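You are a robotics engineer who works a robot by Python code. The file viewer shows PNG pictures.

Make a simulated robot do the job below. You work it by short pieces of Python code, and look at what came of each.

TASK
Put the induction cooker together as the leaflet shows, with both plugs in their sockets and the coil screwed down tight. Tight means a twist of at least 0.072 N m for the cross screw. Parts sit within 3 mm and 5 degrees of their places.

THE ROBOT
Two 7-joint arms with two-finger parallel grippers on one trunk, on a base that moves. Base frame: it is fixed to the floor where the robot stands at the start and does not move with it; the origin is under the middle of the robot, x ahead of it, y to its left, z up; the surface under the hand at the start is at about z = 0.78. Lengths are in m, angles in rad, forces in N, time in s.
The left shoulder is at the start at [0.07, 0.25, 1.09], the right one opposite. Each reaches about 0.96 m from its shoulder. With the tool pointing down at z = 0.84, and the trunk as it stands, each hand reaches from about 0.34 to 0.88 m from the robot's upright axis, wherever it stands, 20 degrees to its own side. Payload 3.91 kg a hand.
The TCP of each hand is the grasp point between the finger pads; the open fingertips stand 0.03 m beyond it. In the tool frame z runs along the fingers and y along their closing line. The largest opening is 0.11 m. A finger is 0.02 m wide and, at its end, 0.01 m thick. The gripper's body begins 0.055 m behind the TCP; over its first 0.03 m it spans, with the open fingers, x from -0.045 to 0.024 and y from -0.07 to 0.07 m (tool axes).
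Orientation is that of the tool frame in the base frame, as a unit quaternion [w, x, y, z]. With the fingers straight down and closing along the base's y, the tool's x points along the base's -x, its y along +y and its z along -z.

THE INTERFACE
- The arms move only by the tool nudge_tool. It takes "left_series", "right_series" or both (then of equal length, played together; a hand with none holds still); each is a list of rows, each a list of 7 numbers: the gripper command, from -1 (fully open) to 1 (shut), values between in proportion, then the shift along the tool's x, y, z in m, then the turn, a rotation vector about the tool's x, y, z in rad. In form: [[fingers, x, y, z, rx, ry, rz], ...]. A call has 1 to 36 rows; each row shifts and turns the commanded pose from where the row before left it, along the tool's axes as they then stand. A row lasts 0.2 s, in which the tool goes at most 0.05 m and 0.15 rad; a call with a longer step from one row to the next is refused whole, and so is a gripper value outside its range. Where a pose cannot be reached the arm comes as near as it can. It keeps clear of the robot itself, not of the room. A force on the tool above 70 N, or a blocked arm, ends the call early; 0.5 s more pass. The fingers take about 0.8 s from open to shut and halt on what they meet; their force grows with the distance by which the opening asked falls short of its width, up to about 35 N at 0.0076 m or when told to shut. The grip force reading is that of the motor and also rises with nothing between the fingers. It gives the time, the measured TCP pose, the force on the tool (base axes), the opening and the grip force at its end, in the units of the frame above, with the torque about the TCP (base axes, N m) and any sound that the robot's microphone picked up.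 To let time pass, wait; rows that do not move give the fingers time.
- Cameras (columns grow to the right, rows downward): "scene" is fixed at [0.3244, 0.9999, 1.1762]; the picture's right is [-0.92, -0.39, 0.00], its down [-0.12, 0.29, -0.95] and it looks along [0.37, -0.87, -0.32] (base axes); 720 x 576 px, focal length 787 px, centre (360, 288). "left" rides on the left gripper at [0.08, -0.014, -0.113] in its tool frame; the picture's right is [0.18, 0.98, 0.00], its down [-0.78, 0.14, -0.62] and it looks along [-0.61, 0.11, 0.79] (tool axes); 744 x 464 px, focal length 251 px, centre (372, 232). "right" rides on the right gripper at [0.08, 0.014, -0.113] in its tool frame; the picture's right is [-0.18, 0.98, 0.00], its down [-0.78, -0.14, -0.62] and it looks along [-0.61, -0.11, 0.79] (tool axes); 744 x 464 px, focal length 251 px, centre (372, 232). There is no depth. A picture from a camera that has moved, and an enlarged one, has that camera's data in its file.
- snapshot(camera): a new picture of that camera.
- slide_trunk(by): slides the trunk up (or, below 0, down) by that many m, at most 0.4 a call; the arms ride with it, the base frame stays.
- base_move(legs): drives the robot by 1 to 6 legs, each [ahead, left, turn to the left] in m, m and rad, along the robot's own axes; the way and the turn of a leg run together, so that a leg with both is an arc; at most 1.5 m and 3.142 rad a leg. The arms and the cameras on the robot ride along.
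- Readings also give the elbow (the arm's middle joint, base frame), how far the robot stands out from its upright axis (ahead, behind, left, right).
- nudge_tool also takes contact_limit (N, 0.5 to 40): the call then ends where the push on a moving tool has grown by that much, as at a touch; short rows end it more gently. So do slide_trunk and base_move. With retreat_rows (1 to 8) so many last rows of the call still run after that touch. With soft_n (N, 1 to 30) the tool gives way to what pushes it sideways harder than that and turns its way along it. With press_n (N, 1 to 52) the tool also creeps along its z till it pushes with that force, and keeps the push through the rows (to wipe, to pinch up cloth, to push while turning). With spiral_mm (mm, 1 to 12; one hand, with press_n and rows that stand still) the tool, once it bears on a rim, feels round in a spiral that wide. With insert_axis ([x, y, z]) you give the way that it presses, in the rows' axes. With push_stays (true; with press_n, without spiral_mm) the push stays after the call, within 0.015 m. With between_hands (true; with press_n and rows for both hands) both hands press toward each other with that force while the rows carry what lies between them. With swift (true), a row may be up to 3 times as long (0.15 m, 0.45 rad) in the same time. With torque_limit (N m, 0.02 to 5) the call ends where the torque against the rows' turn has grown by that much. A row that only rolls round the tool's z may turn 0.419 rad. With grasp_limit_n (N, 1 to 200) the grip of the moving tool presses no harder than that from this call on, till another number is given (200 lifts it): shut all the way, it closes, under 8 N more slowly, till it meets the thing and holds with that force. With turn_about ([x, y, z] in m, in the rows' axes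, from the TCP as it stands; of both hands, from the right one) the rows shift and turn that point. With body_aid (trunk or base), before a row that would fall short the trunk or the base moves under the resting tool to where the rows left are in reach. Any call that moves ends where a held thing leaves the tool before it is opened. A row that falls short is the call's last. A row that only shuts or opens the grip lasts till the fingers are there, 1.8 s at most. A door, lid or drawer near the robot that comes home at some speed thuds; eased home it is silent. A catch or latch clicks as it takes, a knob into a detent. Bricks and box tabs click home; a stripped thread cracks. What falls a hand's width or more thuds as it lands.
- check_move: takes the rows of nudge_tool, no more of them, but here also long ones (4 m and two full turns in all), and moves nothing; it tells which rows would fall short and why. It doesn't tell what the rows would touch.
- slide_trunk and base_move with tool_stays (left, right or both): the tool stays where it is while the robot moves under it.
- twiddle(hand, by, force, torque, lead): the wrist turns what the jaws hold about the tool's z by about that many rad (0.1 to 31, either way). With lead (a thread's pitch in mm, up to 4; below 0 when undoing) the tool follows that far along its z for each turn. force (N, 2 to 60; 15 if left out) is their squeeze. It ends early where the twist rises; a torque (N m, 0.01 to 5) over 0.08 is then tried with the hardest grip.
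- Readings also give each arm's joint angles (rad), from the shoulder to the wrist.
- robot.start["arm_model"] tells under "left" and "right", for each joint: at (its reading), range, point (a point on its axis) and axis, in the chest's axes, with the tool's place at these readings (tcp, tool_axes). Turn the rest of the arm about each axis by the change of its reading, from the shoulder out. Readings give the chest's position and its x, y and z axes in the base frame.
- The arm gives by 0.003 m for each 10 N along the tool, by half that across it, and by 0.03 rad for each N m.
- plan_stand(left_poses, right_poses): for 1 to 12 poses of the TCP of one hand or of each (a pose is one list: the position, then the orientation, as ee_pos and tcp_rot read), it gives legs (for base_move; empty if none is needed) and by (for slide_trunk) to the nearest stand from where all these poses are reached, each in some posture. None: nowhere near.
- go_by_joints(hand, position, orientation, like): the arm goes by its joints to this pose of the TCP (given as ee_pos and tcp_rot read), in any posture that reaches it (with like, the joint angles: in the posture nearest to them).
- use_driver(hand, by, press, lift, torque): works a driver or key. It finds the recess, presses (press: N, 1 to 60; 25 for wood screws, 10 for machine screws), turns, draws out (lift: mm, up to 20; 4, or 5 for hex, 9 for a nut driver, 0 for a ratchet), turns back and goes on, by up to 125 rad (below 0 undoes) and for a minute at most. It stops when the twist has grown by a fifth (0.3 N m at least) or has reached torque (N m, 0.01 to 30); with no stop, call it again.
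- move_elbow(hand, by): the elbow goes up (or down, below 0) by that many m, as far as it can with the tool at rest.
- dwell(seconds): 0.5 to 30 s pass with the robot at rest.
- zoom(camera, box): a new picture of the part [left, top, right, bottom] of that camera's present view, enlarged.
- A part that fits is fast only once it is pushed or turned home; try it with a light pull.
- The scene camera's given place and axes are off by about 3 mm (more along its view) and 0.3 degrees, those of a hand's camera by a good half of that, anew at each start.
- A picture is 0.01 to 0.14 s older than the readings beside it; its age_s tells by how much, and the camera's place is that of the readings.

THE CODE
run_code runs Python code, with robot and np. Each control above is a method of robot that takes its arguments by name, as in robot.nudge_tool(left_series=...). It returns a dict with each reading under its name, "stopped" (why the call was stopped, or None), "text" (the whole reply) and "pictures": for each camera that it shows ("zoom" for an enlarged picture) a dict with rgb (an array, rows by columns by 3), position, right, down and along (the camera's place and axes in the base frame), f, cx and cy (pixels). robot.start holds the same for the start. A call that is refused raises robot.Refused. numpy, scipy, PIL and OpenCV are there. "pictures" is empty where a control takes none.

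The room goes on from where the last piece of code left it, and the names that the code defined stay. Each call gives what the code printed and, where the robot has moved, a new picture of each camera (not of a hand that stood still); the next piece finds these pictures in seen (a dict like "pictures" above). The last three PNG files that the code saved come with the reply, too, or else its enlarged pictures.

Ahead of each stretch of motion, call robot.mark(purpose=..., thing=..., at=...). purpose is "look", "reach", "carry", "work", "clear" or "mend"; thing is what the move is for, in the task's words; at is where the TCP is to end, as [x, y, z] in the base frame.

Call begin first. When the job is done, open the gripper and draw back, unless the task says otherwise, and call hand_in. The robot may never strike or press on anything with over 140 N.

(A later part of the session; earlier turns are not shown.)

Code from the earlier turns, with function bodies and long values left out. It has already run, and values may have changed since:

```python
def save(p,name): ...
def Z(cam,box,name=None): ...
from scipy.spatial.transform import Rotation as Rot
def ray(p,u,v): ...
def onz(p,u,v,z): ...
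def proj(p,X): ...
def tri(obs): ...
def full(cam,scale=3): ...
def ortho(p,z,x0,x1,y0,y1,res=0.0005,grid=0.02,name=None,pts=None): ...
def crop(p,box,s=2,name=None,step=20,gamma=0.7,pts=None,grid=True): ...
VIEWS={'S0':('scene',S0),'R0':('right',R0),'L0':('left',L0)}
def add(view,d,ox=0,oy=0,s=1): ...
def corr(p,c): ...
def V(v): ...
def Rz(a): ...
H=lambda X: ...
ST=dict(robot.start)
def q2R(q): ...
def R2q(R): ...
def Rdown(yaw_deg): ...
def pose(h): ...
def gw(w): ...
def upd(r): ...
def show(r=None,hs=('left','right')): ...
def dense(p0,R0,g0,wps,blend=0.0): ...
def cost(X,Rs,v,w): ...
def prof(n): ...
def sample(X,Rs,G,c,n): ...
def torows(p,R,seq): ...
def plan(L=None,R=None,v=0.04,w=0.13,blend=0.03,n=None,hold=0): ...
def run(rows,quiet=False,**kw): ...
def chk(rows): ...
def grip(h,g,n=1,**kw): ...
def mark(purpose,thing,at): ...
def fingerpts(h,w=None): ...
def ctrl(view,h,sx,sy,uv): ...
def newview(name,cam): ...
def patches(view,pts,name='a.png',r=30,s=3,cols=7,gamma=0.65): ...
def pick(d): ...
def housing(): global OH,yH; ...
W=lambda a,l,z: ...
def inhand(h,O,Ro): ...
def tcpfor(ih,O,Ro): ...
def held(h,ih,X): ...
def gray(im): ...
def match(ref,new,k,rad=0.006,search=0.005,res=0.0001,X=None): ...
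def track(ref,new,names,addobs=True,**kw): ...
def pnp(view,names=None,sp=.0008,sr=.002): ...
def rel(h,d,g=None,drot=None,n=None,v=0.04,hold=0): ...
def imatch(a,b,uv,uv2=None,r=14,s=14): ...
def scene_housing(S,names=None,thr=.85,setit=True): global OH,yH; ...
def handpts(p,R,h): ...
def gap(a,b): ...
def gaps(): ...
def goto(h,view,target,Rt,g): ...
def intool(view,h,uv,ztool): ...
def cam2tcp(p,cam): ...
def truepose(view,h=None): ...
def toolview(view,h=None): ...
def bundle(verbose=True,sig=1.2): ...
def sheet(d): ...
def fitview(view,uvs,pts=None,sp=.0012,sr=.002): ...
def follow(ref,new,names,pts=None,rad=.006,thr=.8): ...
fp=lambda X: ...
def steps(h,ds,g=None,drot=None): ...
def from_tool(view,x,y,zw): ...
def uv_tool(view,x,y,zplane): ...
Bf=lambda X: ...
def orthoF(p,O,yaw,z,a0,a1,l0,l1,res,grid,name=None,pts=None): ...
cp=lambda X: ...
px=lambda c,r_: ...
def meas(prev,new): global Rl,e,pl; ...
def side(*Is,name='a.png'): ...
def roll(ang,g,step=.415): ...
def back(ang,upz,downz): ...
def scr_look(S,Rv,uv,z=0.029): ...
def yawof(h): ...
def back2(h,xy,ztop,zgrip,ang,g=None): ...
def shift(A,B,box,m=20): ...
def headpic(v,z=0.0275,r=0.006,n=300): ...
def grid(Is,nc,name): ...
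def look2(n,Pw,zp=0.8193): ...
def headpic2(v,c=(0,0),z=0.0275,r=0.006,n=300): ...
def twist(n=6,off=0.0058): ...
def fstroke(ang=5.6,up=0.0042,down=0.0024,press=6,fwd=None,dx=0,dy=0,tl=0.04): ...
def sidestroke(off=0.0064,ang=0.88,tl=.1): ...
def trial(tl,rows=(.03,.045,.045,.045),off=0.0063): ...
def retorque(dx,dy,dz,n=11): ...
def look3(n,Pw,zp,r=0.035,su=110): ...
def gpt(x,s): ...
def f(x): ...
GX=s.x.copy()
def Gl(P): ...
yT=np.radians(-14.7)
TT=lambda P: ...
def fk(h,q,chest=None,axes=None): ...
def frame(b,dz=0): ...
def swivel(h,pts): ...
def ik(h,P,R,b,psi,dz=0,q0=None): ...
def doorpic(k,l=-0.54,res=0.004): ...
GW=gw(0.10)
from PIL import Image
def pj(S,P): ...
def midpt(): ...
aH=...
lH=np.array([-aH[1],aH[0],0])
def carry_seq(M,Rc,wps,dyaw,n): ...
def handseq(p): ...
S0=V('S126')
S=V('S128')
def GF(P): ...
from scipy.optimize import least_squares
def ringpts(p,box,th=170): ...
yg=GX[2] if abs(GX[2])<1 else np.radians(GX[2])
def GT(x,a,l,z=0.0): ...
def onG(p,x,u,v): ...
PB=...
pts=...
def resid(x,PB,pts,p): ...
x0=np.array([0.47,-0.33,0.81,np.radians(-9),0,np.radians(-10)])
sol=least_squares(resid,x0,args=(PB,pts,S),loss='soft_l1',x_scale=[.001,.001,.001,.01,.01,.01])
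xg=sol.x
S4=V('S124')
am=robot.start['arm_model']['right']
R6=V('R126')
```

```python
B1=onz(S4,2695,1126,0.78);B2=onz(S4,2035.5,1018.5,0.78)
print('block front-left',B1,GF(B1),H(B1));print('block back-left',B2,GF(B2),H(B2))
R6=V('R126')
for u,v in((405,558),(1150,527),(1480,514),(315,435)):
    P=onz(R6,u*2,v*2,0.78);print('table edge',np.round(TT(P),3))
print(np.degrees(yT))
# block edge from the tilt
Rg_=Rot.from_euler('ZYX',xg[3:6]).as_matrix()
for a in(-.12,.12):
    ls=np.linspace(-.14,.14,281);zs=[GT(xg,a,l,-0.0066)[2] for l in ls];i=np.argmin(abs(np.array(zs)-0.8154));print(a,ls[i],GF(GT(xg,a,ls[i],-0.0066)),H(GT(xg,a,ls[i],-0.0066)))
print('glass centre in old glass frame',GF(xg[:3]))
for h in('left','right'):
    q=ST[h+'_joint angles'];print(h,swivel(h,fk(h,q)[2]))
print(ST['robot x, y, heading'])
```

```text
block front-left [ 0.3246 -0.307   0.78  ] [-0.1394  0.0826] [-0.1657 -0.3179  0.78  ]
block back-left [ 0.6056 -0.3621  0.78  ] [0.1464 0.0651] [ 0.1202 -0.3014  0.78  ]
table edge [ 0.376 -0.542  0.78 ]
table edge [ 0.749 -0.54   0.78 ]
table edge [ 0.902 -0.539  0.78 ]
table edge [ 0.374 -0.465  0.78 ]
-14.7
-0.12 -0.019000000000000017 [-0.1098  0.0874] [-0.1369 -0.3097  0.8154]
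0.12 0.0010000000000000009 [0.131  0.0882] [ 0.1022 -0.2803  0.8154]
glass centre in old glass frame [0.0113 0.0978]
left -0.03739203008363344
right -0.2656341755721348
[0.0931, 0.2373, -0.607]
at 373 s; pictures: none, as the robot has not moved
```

```python
off=-0.001*aH-0.003*lH
yg2=np.degrees(xg[3]);ag2=np.array([np.cos(xg[3]),np.sin(xg[3]),0]);lg2=np.array([-ag2[1],ag2[0],0])
def Rtilt(yaw,ang):
    a=np.array([np.cos(np.radians(yaw)),np.sin(np.radians(yaw)),0])
    return Rot.from_rotvec(a*np.radians(ang)).as_matrix()@Rdown(yaw-90)
Pp=GT(xg,0,-0.072)+off
Pr=Pp+np.array([0,0,0.03+0.012])
Pl=GT(xg,0,0.14)+off+0.005*lg2;Pl[2]=0.895
print(Pp,Pr,Pl)
pr,Rr=pose('right')
rows=plan(L=[(Pl,Rtilt(yg2,-16),GW)],R=[(np.array([Pr[0],Pr[1],0.892])+0.03*lg2,Rdown(yg2-90),GW),(Pr,Rdown(yg2-90),GW)],v=0.03)
sl,sr=plan.seqs['left'],plan.seqs['right']
print([round(float(np.linalg.norm(a[0]-b[0])),3) for a,b in zip(sl,sr)])
ck=chk(rows);assert 'every row is in reach' in ck['text']
mark('mend','glass top',Pr)
r=run(rows)
print('elbows',np.round(TT(ST['right_elbow']),3))
newview('S129','scene');newview('L129','left');newview('R129','right')
S=V('S129')
crop(S,(1800,780,2880,1340),1.2,'a.png',step=40,gamma=0.55)
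```

```text
[ 0.4593 -0.3838  0.833 ] [ 0.4593 -0.3838  0.875 ] [ 0.5045 -0.175   0.895 ]
[0.127, 0.136, 0.145, 0.154, 0.162, 0.171, 0.18, 0.189, 0.198, 0.206, 0.212, 0.215]
check: 12 rows; every row is in reach
stopped: None | t 375.7
left [ 0.5084 -0.1782  0.8912] ypr [-101.85  -14.21   -1.48] F [-0.3, -0.4, -0.5] T [-0.03, -0.06, 0.06] w 0.1 gf 0.0 q [ 1.47  0.17 -1.48  1.55  1.44 -1.4   0.2 ]
right [ 0.4659 -0.3842  0.8836] ypr [-100.41   -1.66    1.45] F [0.5, 0.9, -0.3] T [0.0, 0.0, 0.03] w 0.0999 gf 0.1 q [ 1.36  0.79 -1.3   1.54 -1.76  1.67 -1.29]
  > left joints allow a turn about the tool's z of: [3.142, -2.793]
  > right joints allow a turn about the tool's z of: [4.363, -1.571]
elbows [ 0.187 -0.36   1.039]
at 376 s; pictures: scene, right, left, a.png
```

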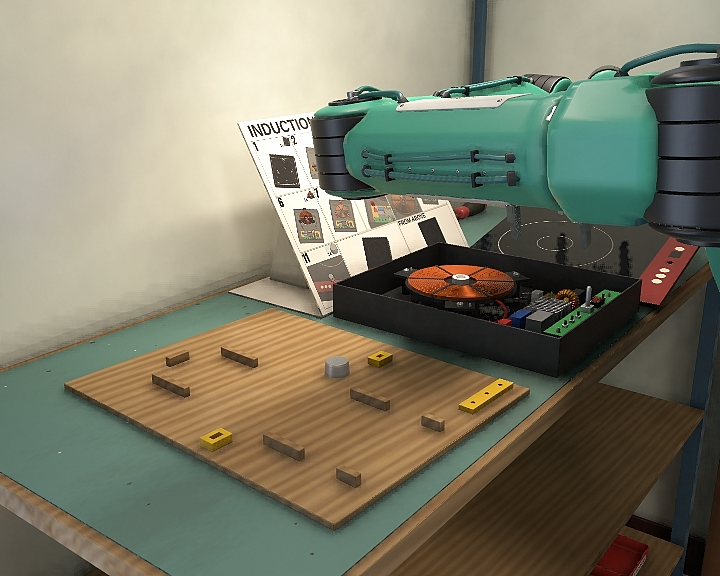

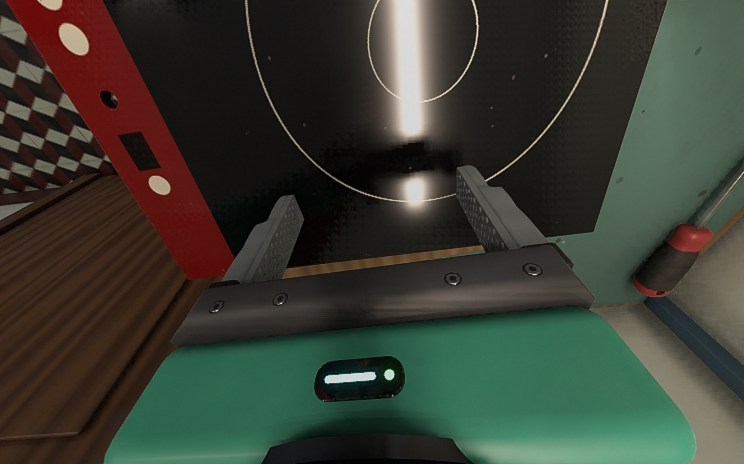

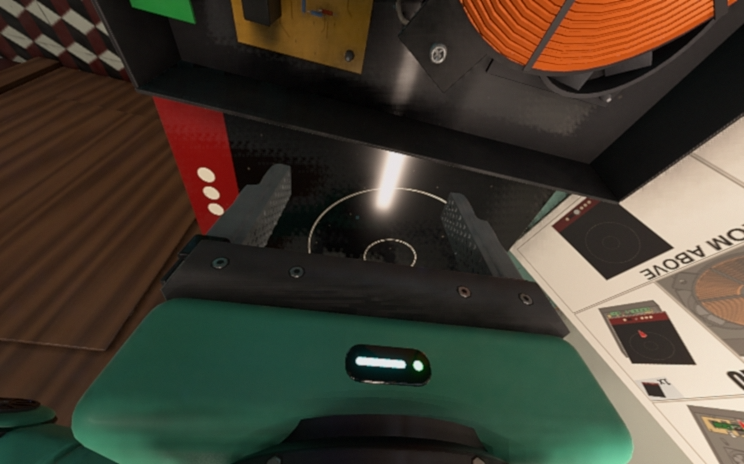

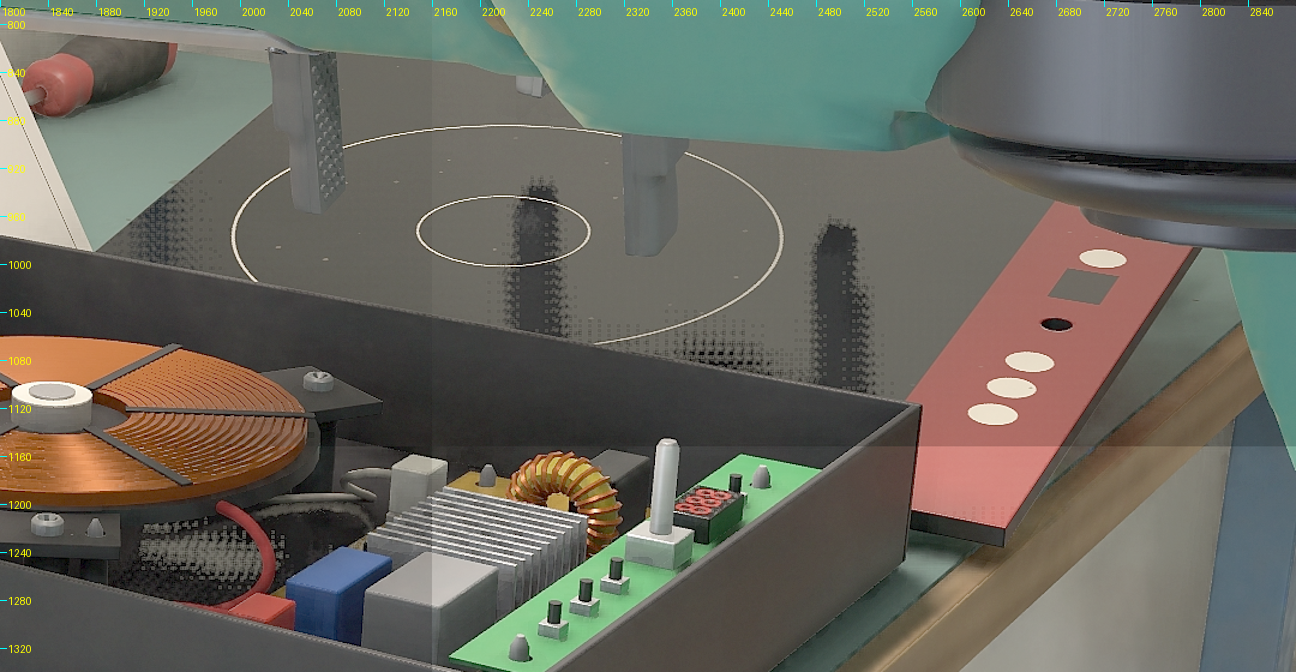

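```python
R9=V('R129');L9=V('L129')
mp=[(-.17,-.14),(.17,-.14),(-.1458,0),(-.1458,.03),(-.1458,-.06)]+[(0.0445+0.0945*np.cos(t),0.0945*np.sin(t)) for t in np.linspace(0,2*np.pi,24,endpoint=False)]
xo=xg.copy();xo[:3]+=off
crop(R9,(0,0,2976,1300),0.45,'a.png',step=200,pts=[proj(R9,GT(xo,*m)) for m in mp])
crop(L9,(400,200,2700,1200),0.55,'b.png',step=200,gamma=0.5,pts=[proj(L9,GT(xo,*m)) for m in mp+[(-.17,.14),(.17,.14),(-.1458,.07),(-.1458,.05)]])
```

```text
at 376 s; pictures: a.png, b.png
```

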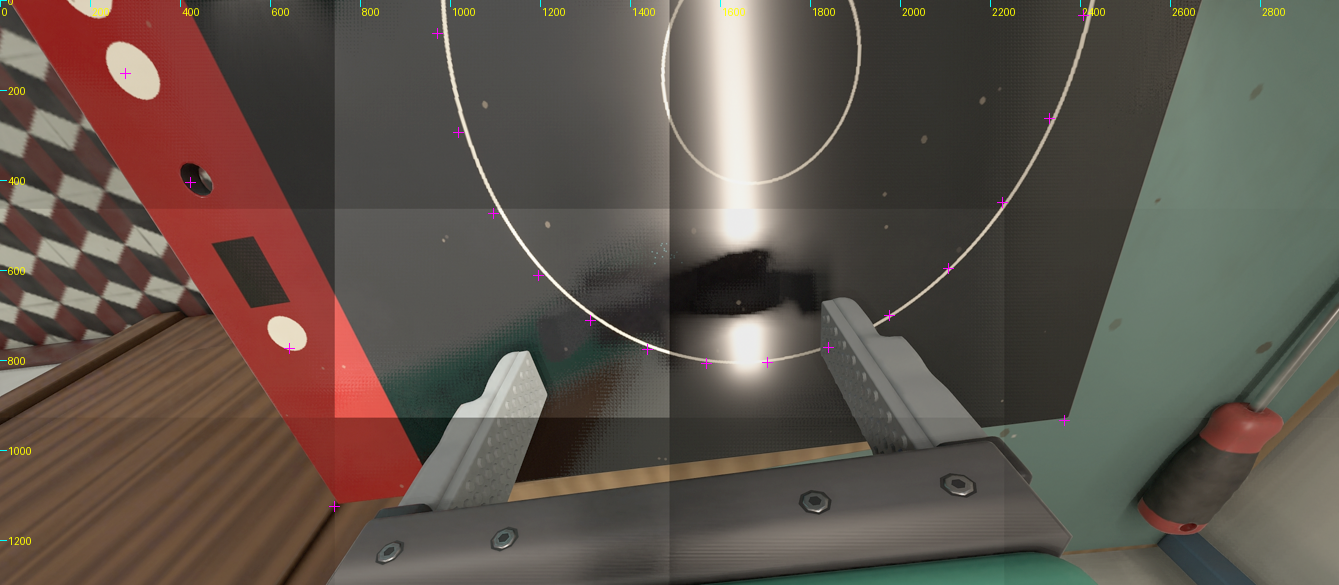

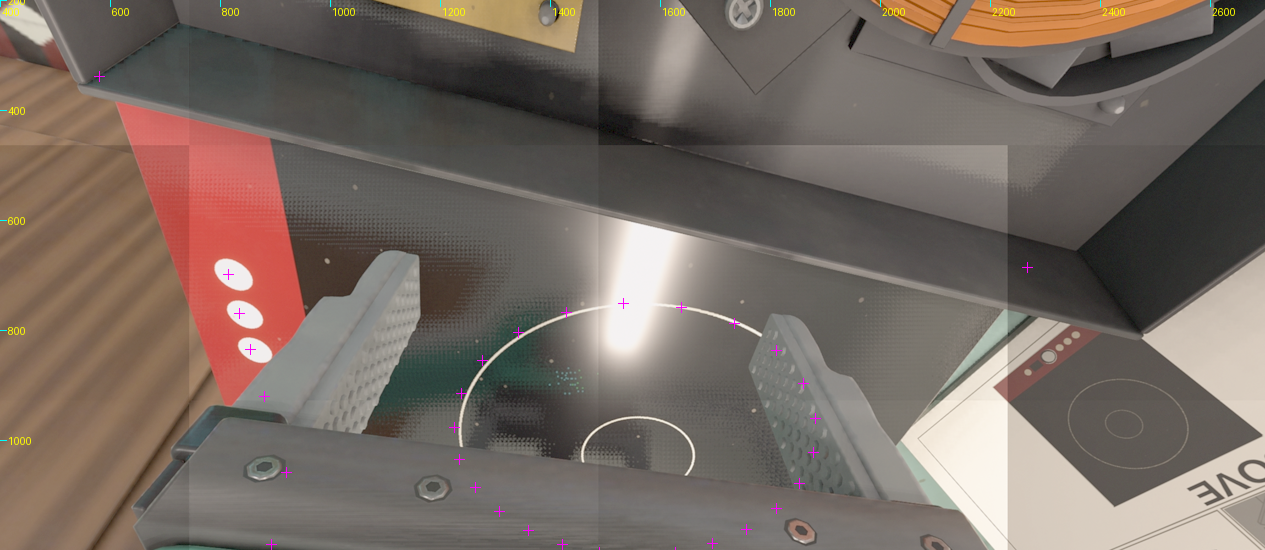

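```python
Pp=GT(xg,0.002,-0.060)+off
Pr=Pp+np.array([0,0,0.03+0.002+0.004])
mark('mend','glass top',Pr)
r=run(plan(R=[(Pr,Rdown(yg2-90),GW)],v=0.012))
pr,Rr=pose('right')
ds=[np.zeros(3)]*3+[-lg2*0.068*s for s in prof(16)]
ds+=[ds[-1]]*2
mark('mend','glass top',pr-lg2*0.068+np.array([0,0,-0.014]))
r=run({'right_series':steps('right',ds)},press_n=20)
print(r.get('right_mean force'),'elbow',np.round(TT(ST['right_elbow']),3))
newview('S130','scene');newview('L130','left');newview('R130','right')
S=V('S130')
crop(S,(1800,780,2880,1340),1.2,'a.png',step=40,gamma=0.55)
```

```text
stopped: None | t 376.5
right [ 0.4645 -0.3695  0.8663] ypr [-102.02   -0.39    0.12] F [1.0, -0.2, 0.0] T [0.0, 0.03, 0.0] w 0.0999 gf 0.0 q [ 1.33  0.79 -1.3   1.56 -1.75  1.66 -1.24]
  > right joints allow a turn about the tool's z of: [4.363, -1.745]
stopped: None | t 380.9
right [ 0.4504 -0.4346  0.842 ] ypr [-102.34    0.5    -0.62] F [1.2, 6.8, 20.9] T [0.54, 0.62, -0.22] w 0.0999 gf 0.1 q [ 1.31  0.81 -1.3   1.39 -1.75  1.62 -1.41]
  > right joints allow a turn about the tool's z of: [4.538, -1.571]
[1.8, 6.83, 18.42] elbow [ 0.177 -0.362  1.021]
at 381 s; pictures: scene, right, a.png
```

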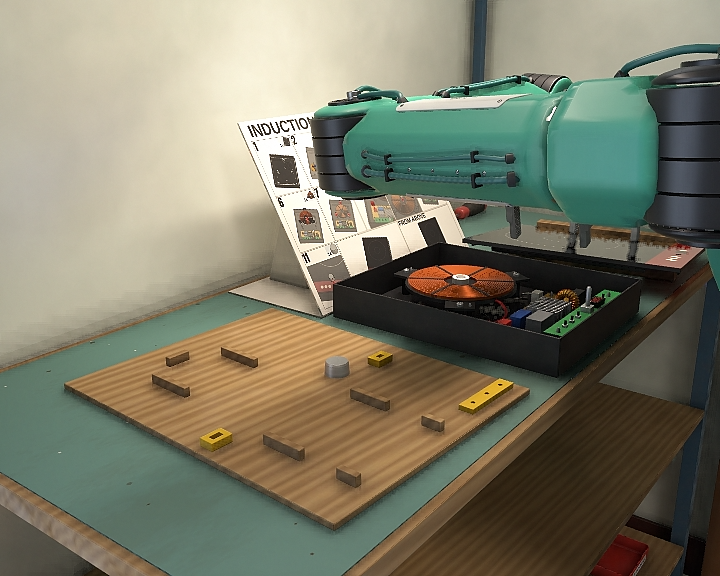

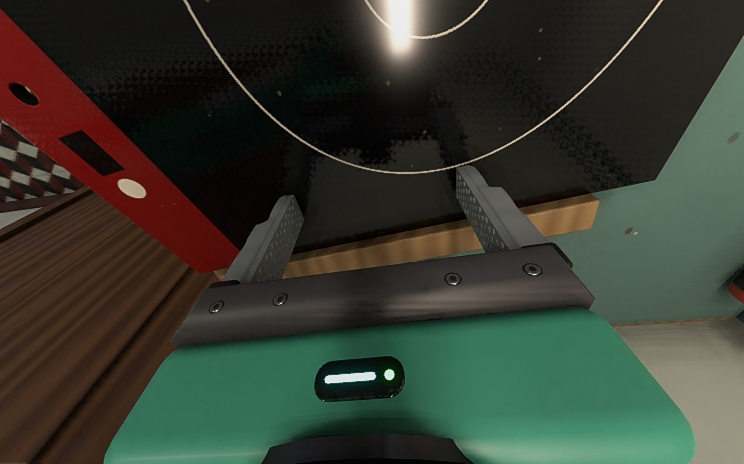

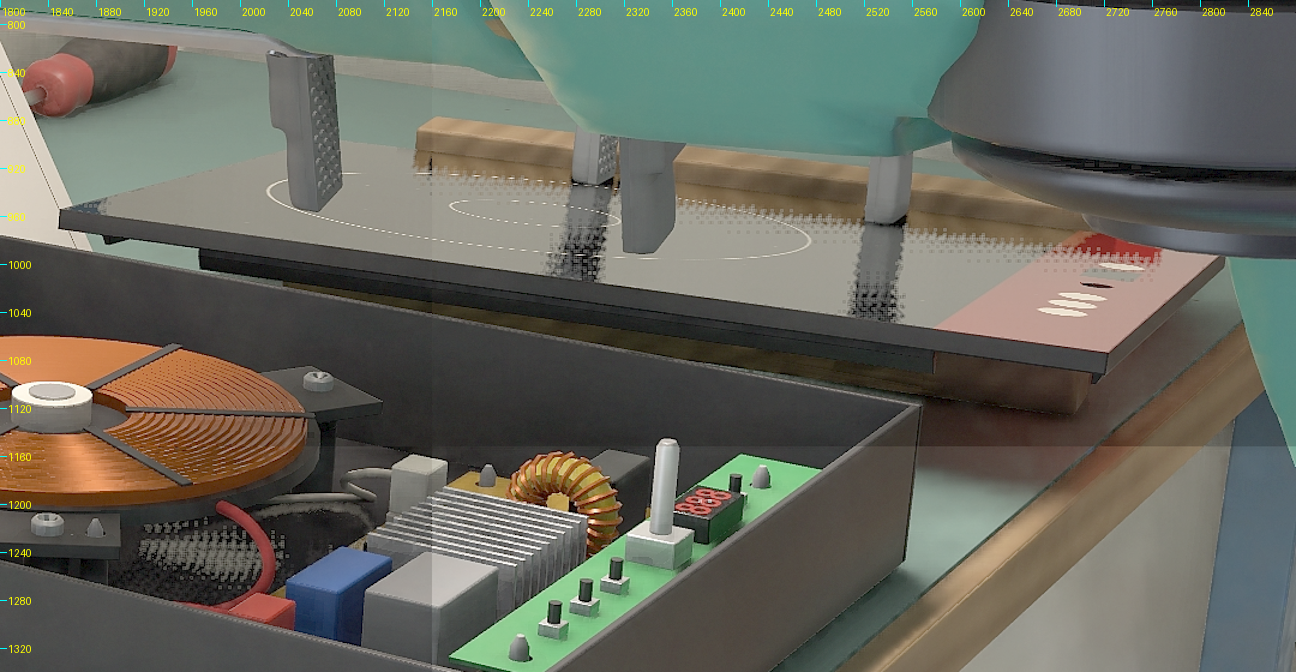

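```python
R0=V('R130');L0=V('L130')
crop(S,(2500,940,2860,1160),3.4,'a.png',step=20,gamma=0.5)
crop(S,(1820,860,2260,1060),2.8,'b.png',step=20,gamma=0.5)
crop(R0,(0,0,2976,1400),0.45,'c.png',step=200,gamma=0.55)
```

```text
at 381 s; pictures: a.png, b.png, c.png
```

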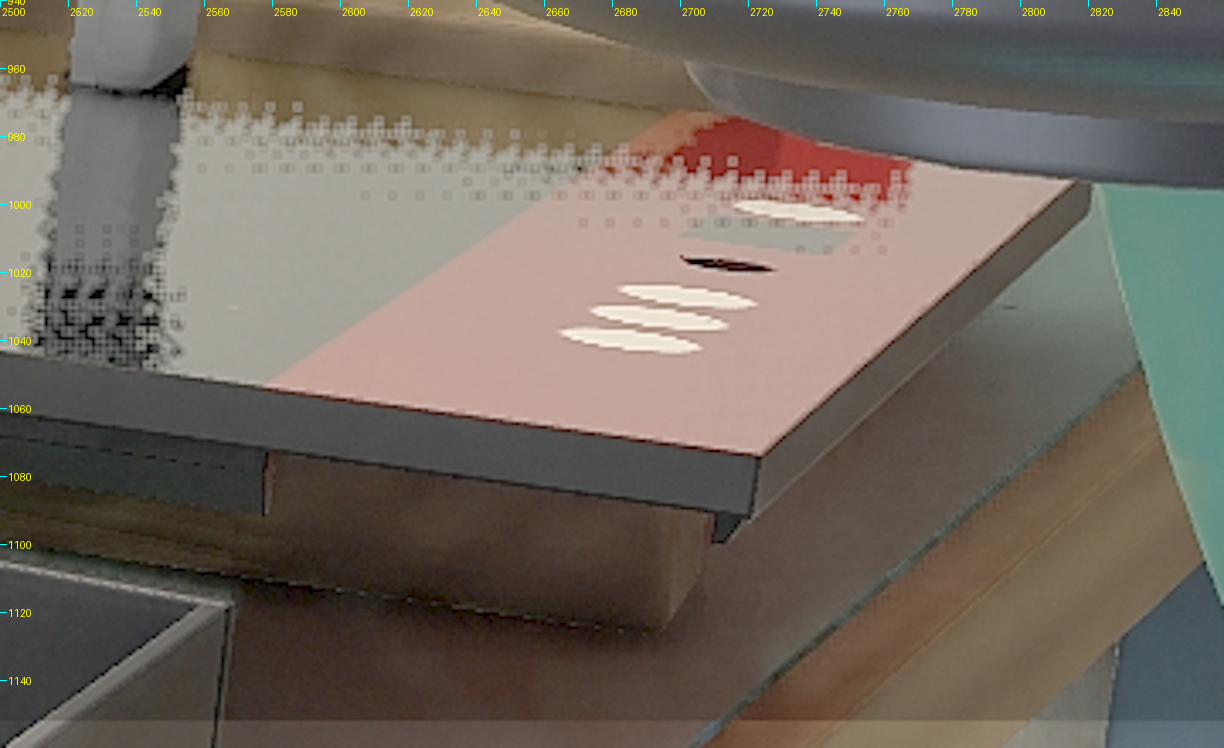

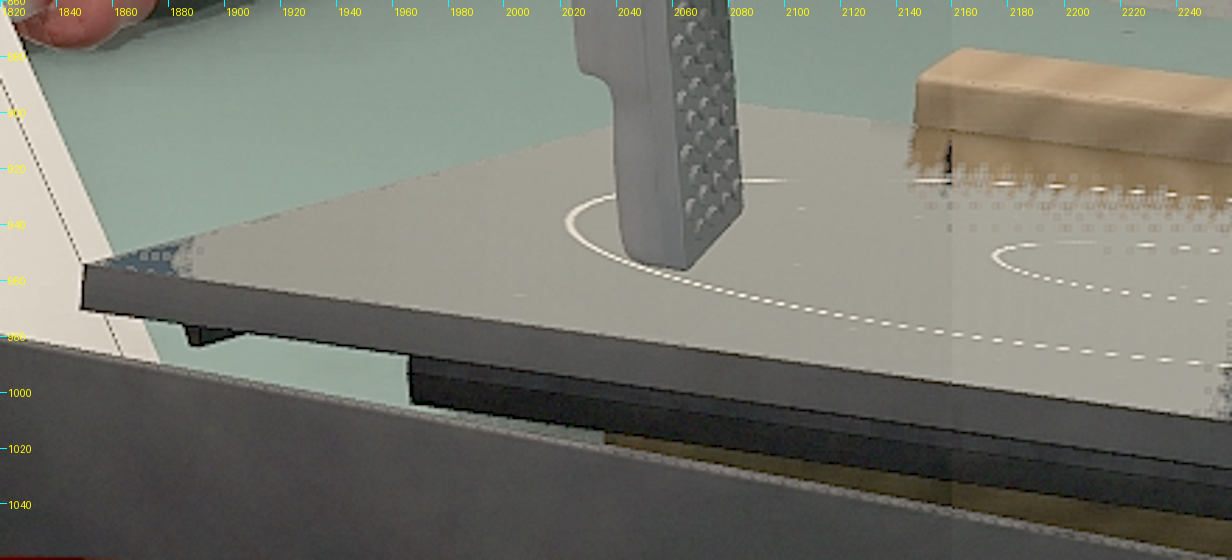

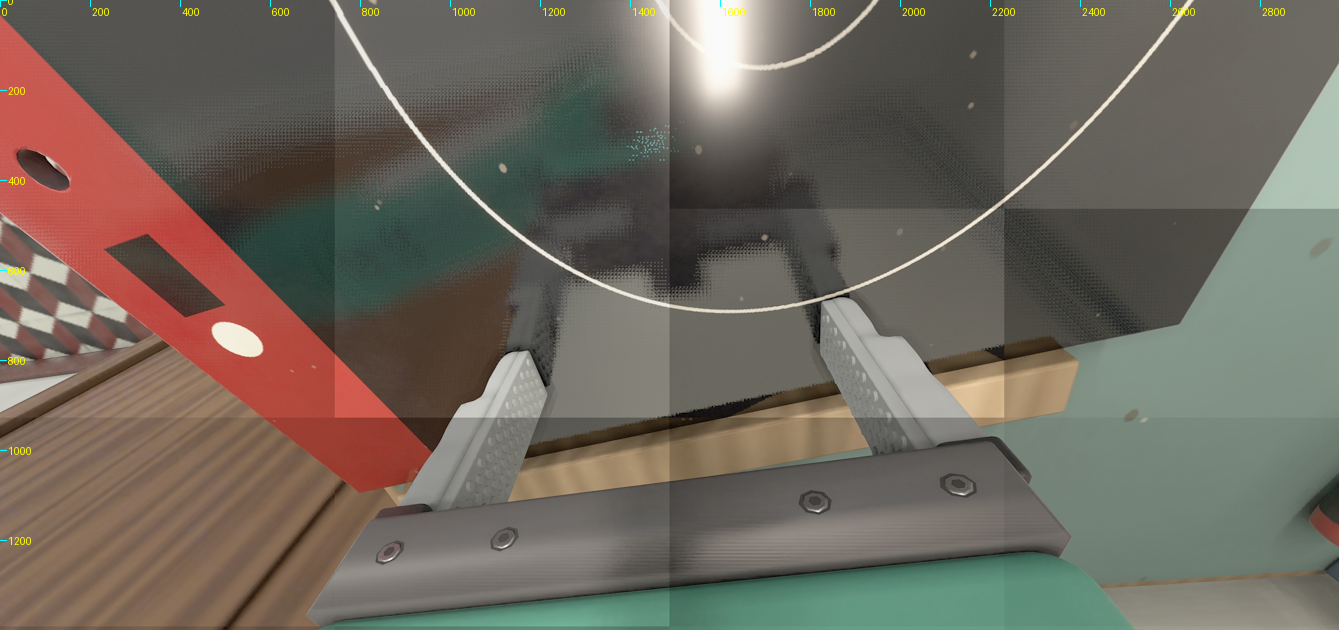

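```python
def fitG(obs,x0):
    def f(x):
        out=[]
        for p,m,uv,w,o in obs:
            xx=x.copy();xx[:3]+=o
            out+=list((np.array(proj(p,GT(xx,*m)))-uv)*w)
        return np.array(out)
    s=least_squares(f,x0,loss='soft_l1',x_scale=[.001,.001,.001,.01,.01,.01]);return s.x,s.fun
z3=np.zeros(3)
obs=[(S,(-.17,.14,0),(2724,1074),1,z3),(S,(-.17,.14,-.0066),(2721,1091),1,z3),(S,(.17,.14,0),(1850.5,954.5),1,z3),(S,(.17,.14,-.0066),(1849.5,970),1,z3),
 (S,(-.1458,.07,0),(2685,1040),1,z3),(S,(-.1458,.05,0),(2693.5,1033.5),1,z3),(S,(-.1458,.03,0),(2702,1027),1,z3),(S,(-.1458,0,0),(2714,1017.3),1,z3),
 (R0,(-.17,-.14,0),(798,1093),.3,off),(R0,(.17,-.14,0),(2620,719),.3,off),(R0,(-.1458,0,0),(96,378),.3,off)]
xg2,fun=fitG(obs,xg);print(xg2[:3],np.degrees(xg2[3:]),np.round(fun,1))
for n,(a,l) in dict(FL=(-.17,.14),BL=(.17,.14),FR=(-.17,-.14),BR=(.17,-.14)).items():
    P=GT(xg2,a,l);print(n,np.round(P,4),'H',np.round(H(P),4),'G0',np.round(GF(P),4),'T',np.round(TT(P),3))
for nm,(u,v) in dict(topnear=(2147,888),topfar=(2164,877),topnear2=(2260,902),topfar2=(2260,888),near3=(2600,960)).items():
    print(nm,np.round(GF(onz(S,u,v,0.8154)),4))
for nm,(u,v) in dict(topnear=(2396,802),topfar=(2362,912),near2=(1180,1060),far2=(1925,1000)).items():
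    print('R',nm,np.round(GF(onz(R0,u,v,0.8154)-off),4))
R9=V('R129')
for nm,(u,v) in dict(far1=(1130,1110),far2=(1925,1000)).items():
    print('R9',nm,np.round(GF(onz(R9,u,v,0.8154)-off),4))
pr,Rr=pose('right');print('tcp in glass',Rot.from_euler('ZYX',xg2[3:6]).as_matrix().T@(pr-off-xg2[:3]))
```

```text
[ 0.4677 -0.3344  0.8228] [-7.2771 -0.005   7.509 ] [ 0.6 -0.8  0.9  0.2 -1.1 -0.3 -1.5  0.1  0.1  0.2 -0.2  0.4 -0.6  0.8 -0.9  1.6  0.2  1.5 -0.3  0.5 -1.4  3.2]
FL [ 0.3166 -0.1752  0.841 ] H [-0.2063 -0.1922  0.841 ] G0 [-0.1648  0.2122] T [ 0.351 -0.089  0.841]
BL [ 0.6539 -0.2183  0.8411] H [ 0.1311 -0.1501  0.8411] G0 [0.1752 0.2141] T [ 0.688 -0.045  0.841]
FR [ 0.2815 -0.4506  0.8044] H [-0.1718 -0.4677  0.8044] G0 [-0.1632 -0.0654] T [ 0.387 -0.364  0.804]
BR [ 0.6187 -0.4936  0.8045] H [ 0.1655 -0.4255  0.8045] G0 [ 0.1767 -0.0635] T [ 0.724 -0.32   0.804]
topnear [ 0.1376 -0.0569]
topfar [ 0.1376 -0.0825]
topnear2 [ 0.0826 -0.0562]
topfar2 [ 0.0906 -0.0832]
near3 [-0.0771 -0.0263]
R topnear [ 0.1381 -0.0619]
R topfar [ 0.1383 -0.0839]
R near2 [-0.07   -0.0661]
R far2 [ 0.0679 -0.0859]
R9 far1 [-0.1056 -0.0711]
R9 far2 [ 0.0991 -0.0838]
tcp in glass [-0.0031 -0.0953  0.032 ]
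at 381 s; pictures: none, as the robot has not moved
```

```python
y0=GX[2];a0=np.array([np.cos(y0),np.sin(y0),0]);l0=np.array([-a0[1],a0[0],0])
def G0(a,l,z): return np.array([GX[0],GX[1],0])+a*a0+l*l0+np.array([0,0,z])+off
yg3=np.degrees(xg2[3])
RLp=Rtilt(yg3,15)
WO=0.05
El=G0(0.006-0.010,0.2153,0.822)
PLp=El-RLp@np.array([-0.0105,0,0.020])+0.001*l0
RRv=Rtilt(yg3,16)
Er=G0(0.006,-0.112,0.8154)
PRv=Er-RRv@np.array([0.0105,0,0.020])-0.008*l0
print(PLp,PRv)
b=ST['robot x, y, heading']
for h,P,R in(('left',PLp,RLp),('left',PLp-0.047*l0,RLp),('right',PRv,RRv),('right',PRv+[0,0,0.045],RRv)):
    q=np.array(ST[h+'_joint angles']);psi=swivel(h,fk(h,q)[2])
    x,e,pts_=ik(h,P,R,b,psi,q0=q);print(h,np.round(x,2),round(e,4),'elbow T',np.round(TT(pts_[3]),3),'wrist T',np.round(TT(pts_[5]),3))
print('now elbow fk',np.round(TT(fk('right',ST['right_joint angles'])[2][3]),3),np.round(TT(ST['right_elbow']),3))
```

```text
[ 0.4754 -0.1901  0.844 ] [ 0.4383 -0.5452  0.8317]
left [ 1.42 -0.15 -1.54  1.14  1.47 -1.82  0.2 ] 0.0 elbow T [0.518 0.258 1.035] wrist T [ 0.514 -0.112  1.028]
left [ 1.43 -0.3  -1.53  0.88  1.44 -1.81  0.09] 0.0 elbow T [0.484 0.21  1.04 ] wrist T [ 0.52  -0.159  1.028]
right [ 1.36  0.69 -1.32  0.75 -1.52  1.66 -2.  ] 0.0 elbow T [ 0.223 -0.337  1.03 ] wrist T [ 0.569 -0.468  1.014]
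right [ 1.43  0.7  -1.34  0.77 -1.49  1.71 -1.97] 0.0 elbow T [ 0.221 -0.341  1.053] wrist T [ 0.569 -0.468  1.059]
now elbow fk [ 0.177 -0.361  1.023] [ 0.177 -0.362  1.021]
at 381 s; pictures: none, as the robot has not moved
```

```python
pr,Rr=pose('right');pl,Rl=pose('left')
seqR=[(pr+np.array([0,0,d]),Rr,GW) for d in(0.003,0.006,0.009,0.012,0.015,0.019)]
X,Rs,G=dense(seqR[-1][0],Rr,GW,[(pr+np.array([0,0,0.045])-0.02*l0,Rr,GW),(PRv+[0,0,0.052],RRv,GW)],0.03)
seqR+=sample(X,Rs,G,cost(X,Rs,0.03,0.1),8)
X,Rs,G=dense(pl,Rl,GW,[(PLp+[0,0,0.045],RLp,gw(WO)),(PLp+[0,0,0.022],RLp,gw(WO))],0.015)
seqL=[(pl,Rl,GW)]*3+sample(X,Rs,G,cost(X,Rs,0.012,0.1),11)
for (p,R,g),(q,Q,_) in zip(seqL,seqR):
    tips=[p+R@np.array([x,0,0.03]) for x in(-.0105,.0105)]
    print(np.round(min(t[2] for t in tips),4),round(float((p-0.19*R[:,2]-(q-0.113*Q[:,2]+0.08*Q[:,0]))@l0),3),end=' | ')
rows={'left_series':torows(pl,Rl,seqL),'right_series':torows(pr,Rr,seqR)}
ck=chk(rows);assert 'every row is in reach' in ck['text']
```

```text
0.858 0.231 | 0.858 0.231 | 0.858 0.231 | 0.8581 0.223 | 0.8584 0.208 | 0.8588 0.192 | 0.8594 0.183 | 0.8587 0.181 | 0.8581 0.188 | 0.8576 0.197 | 0.8524 0.209 | 0.844 0.233 | 0.8377 0.252 | 0.8343 0.262 | check: 14 rows; every row is in reach
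at 381 s; pictures: scene
```

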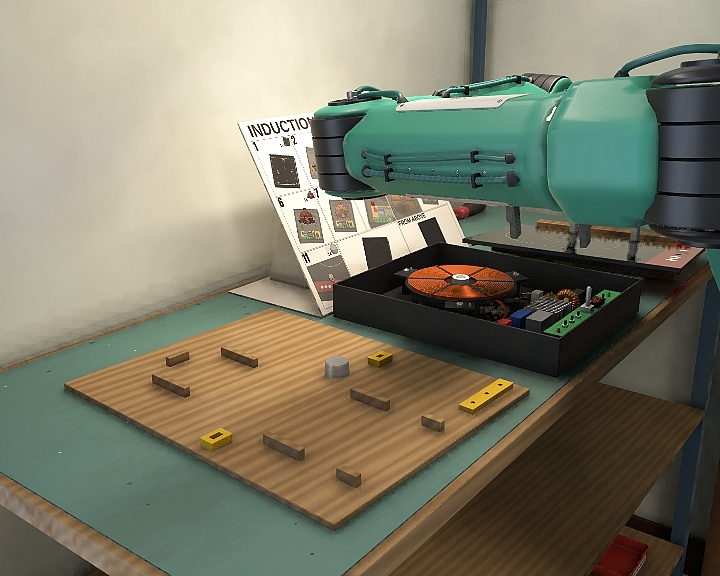

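```python
X,Rs,G=dense(pl,Rl,GW,[(PLp+[0,0,0.047],RLp,gw(WO)),(PLp+[0,0,0.036],RLp,gw(WO))],0.01)
seqL=[(pl,Rl,GW)]*4+sample(X,Rs,G,cost(X,Rs,0.012,0.1),10)
rows={'left_series':torows(pl,Rl,seqL),'right_series':torows(pr,Rr,seqR)}
mark('mend','glass top',seqL[-1][0])
r=run(rows)
print('elbow',np.round(TT(ST['right_elbow']),3))
newview('S131','scene');newview('L131','left');newview('R131','right')
S=V('S131')
crop(S,(1800,780,2880,1340),1.2,'a.png',step=40,gamma=0.55)
```

```text
stopped: None | t 384.2
left [ 0.4731 -0.1895  0.8803] ypr [-97.27  15.07   0.1 ] F [0.2, 0.0, -0.2] T [0.01, 0.01, -0.04] w 0.0508 gf 0.0 q [ 1.52 -0.13 -1.59  1.19  1.59 -1.79  0.24]
right [ 0.4372 -0.5464  0.8761] ypr [-96.78  15.09   0.66] F [-0.3, 0.0, -0.1] T [0.01, -0.01, -0.02] w 0.1006 gf 0.1 q [ 1.38  0.73 -1.23  0.85 -1.58  1.72 -1.95]
  > left joints allow a turn about the tool's z of: [3.142, -2.793]
  > right joints allow a turn about the tool's z of: [4.887, -1.047]
elbow [ 0.214 -0.347  1.043]
at 384 s; pictures: scene, right, left, a.png
```

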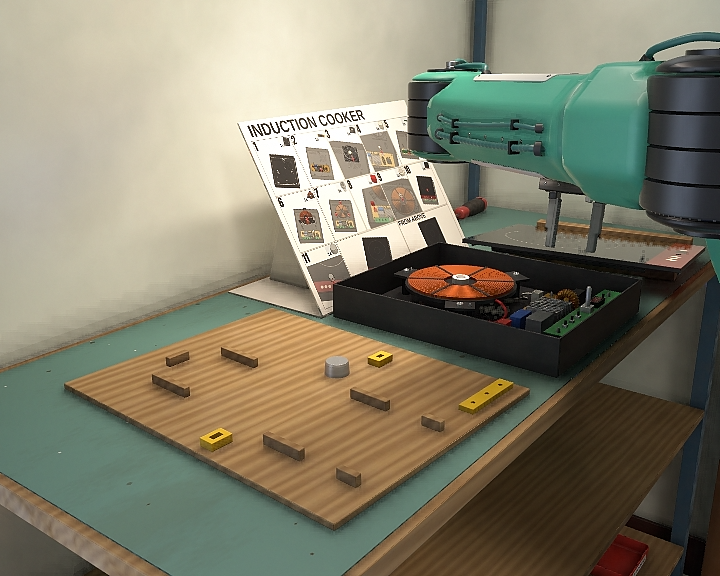

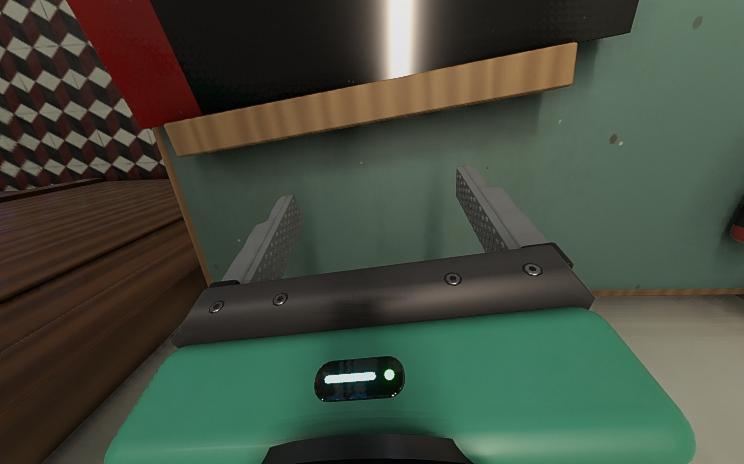

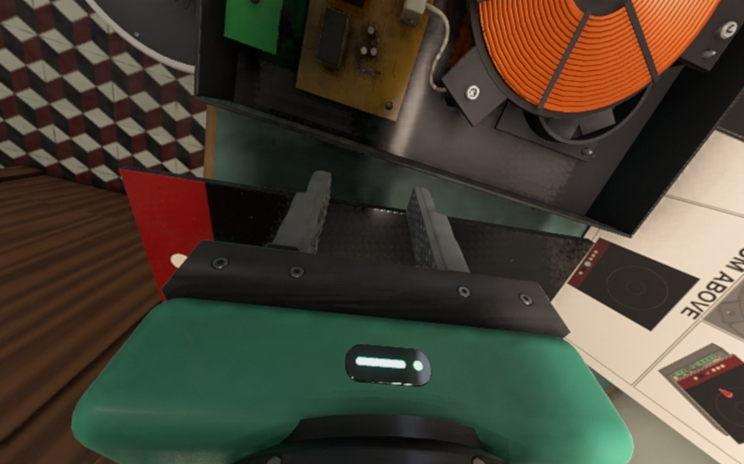

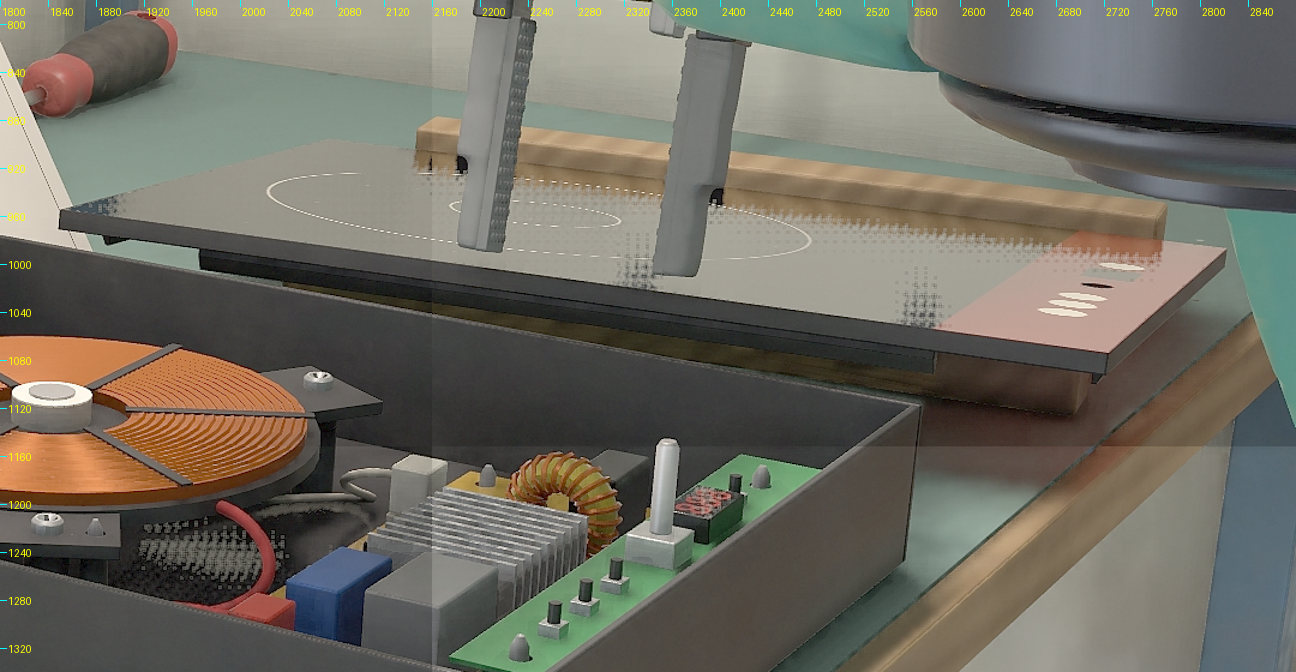

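```python
L1=V('L131')
def G0i(P):
    d=np.array(P)-G0(0,0,0);return np.array([d@a0,d@l0,P[2]])
pl,Rl=pose('left')
for y in(-.025,-.035,.025,.035):
    print(y,[np.round(G0i(pl+Rl@np.array([x,y,0.03])),4) for x in(-.0105,.0105)])
orthoF(L1,G0(0,0,0),y0,0.841,-0.19,0.20,0.18,0.29,0.0003,0.01,'a.png')
I=Image.open('a.png').rotate(90,expand=True);I=Image.fromarray((255*(np.asarray(I)/255.)**0.55).astype(np.uint8));I.save('a.png')
orthoF(L1,G0(0,0,0),y0,0.8318,-0.19,0.20,0.18,0.29,0.0003,0.01,'b.png')
I=Image.open('b.png').rotate(90,expand=True);I=Image.fromarray((255*(np.asarray(I)/255.)**0.55).astype(np.uint8));I.save('b.png')
```

```text
-0.025 [array([-0.0313,  0.2191,  0.8486]), array([-0.0314,  0.2394,  0.854 ])]
-0.035 [array([-0.0413,  0.2191,  0.8485]), array([-0.0414,  0.2393,  0.854 ])]
0.025 [array([0.0187, 0.2194, 0.8486]), array([0.0186, 0.2396, 0.8541])]
0.035 [array([0.0287, 0.2194, 0.8487]), array([0.0286, 0.2397, 0.8541])]
at 384 s; pictures: a.png, b.png
```

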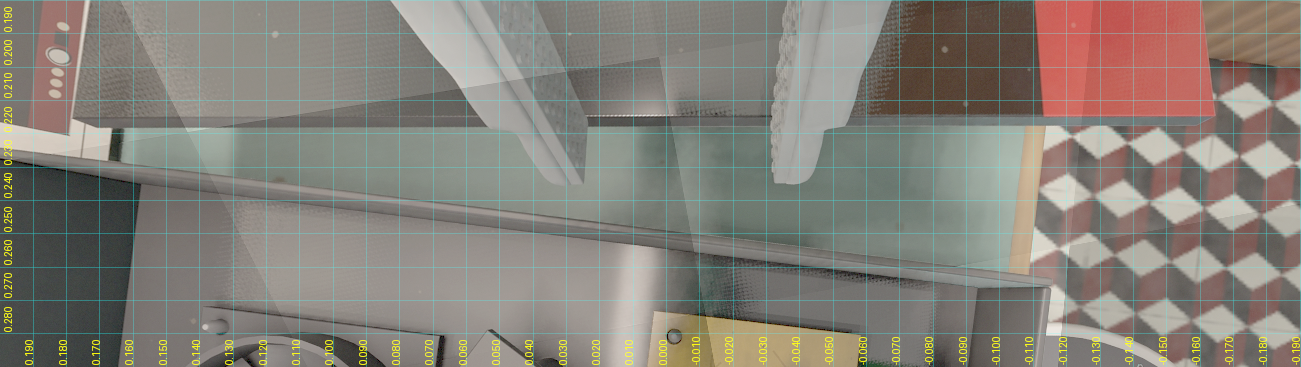

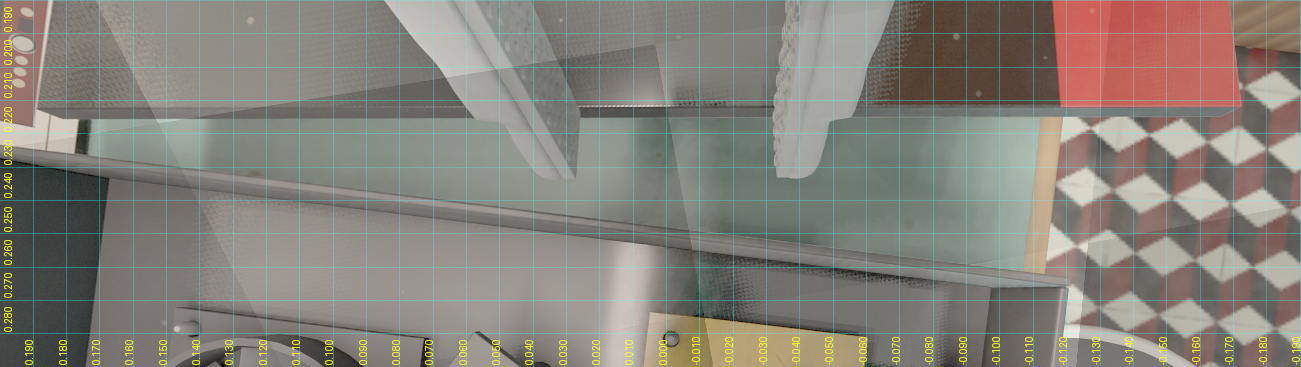

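```python
pl,Rl=pose('left')
dz=np.array([0,0,1.0])
ds=[-0.005*l0-0.001*dz,-0.0085*l0-0.004*dz,-0.0085*l0-0.008*dz,-0.008*l0-0.012*dz,-0.0075*l0-0.016*dz,-0.007*l0-0.020*dz,-0.007*l0-0.024*dz,-0.007*l0-0.0275*dz]
ds+=[ds[-1]]*2
mark('mend','glass top',pl+ds[-1])
r=run({'left_series':steps('left',ds)},contact_limit=14)
print(r.get('left_mean force'))
newview('S132','scene');newview('L132','left');newview('R132','right')
S=V('S132')
crop(S,(1800,780,2880,1340),1.2,'a.png',step=40,gamma=0.55)
pl,Rl=pose('left');print([np.round(G0i(pl+Rl@np.array([x,0.03,0.03])),4) for x in(-.0105,.0105)])
```

```text
stopped: None | t 386.3
left [ 0.4741 -0.1994  0.8518] ypr [-97.27  15.07   0.1 ] F [-0.6, 0.3, 0.5] T [-0.02, 0.0, -0.04] w 0.0508 gf 0.0 q [ 1.48 -0.16 -1.61  1.14  1.56 -1.76  0.22]
  > left joints allow a turn about the tool's z of: [3.142, -2.793]
[-0.36, -0.08, 0.47]
[array([0.026 , 0.2097, 0.8202]), array([0.0259, 0.23  , 0.8256])]
at 386 s; pictures: scene, left, a.png
```

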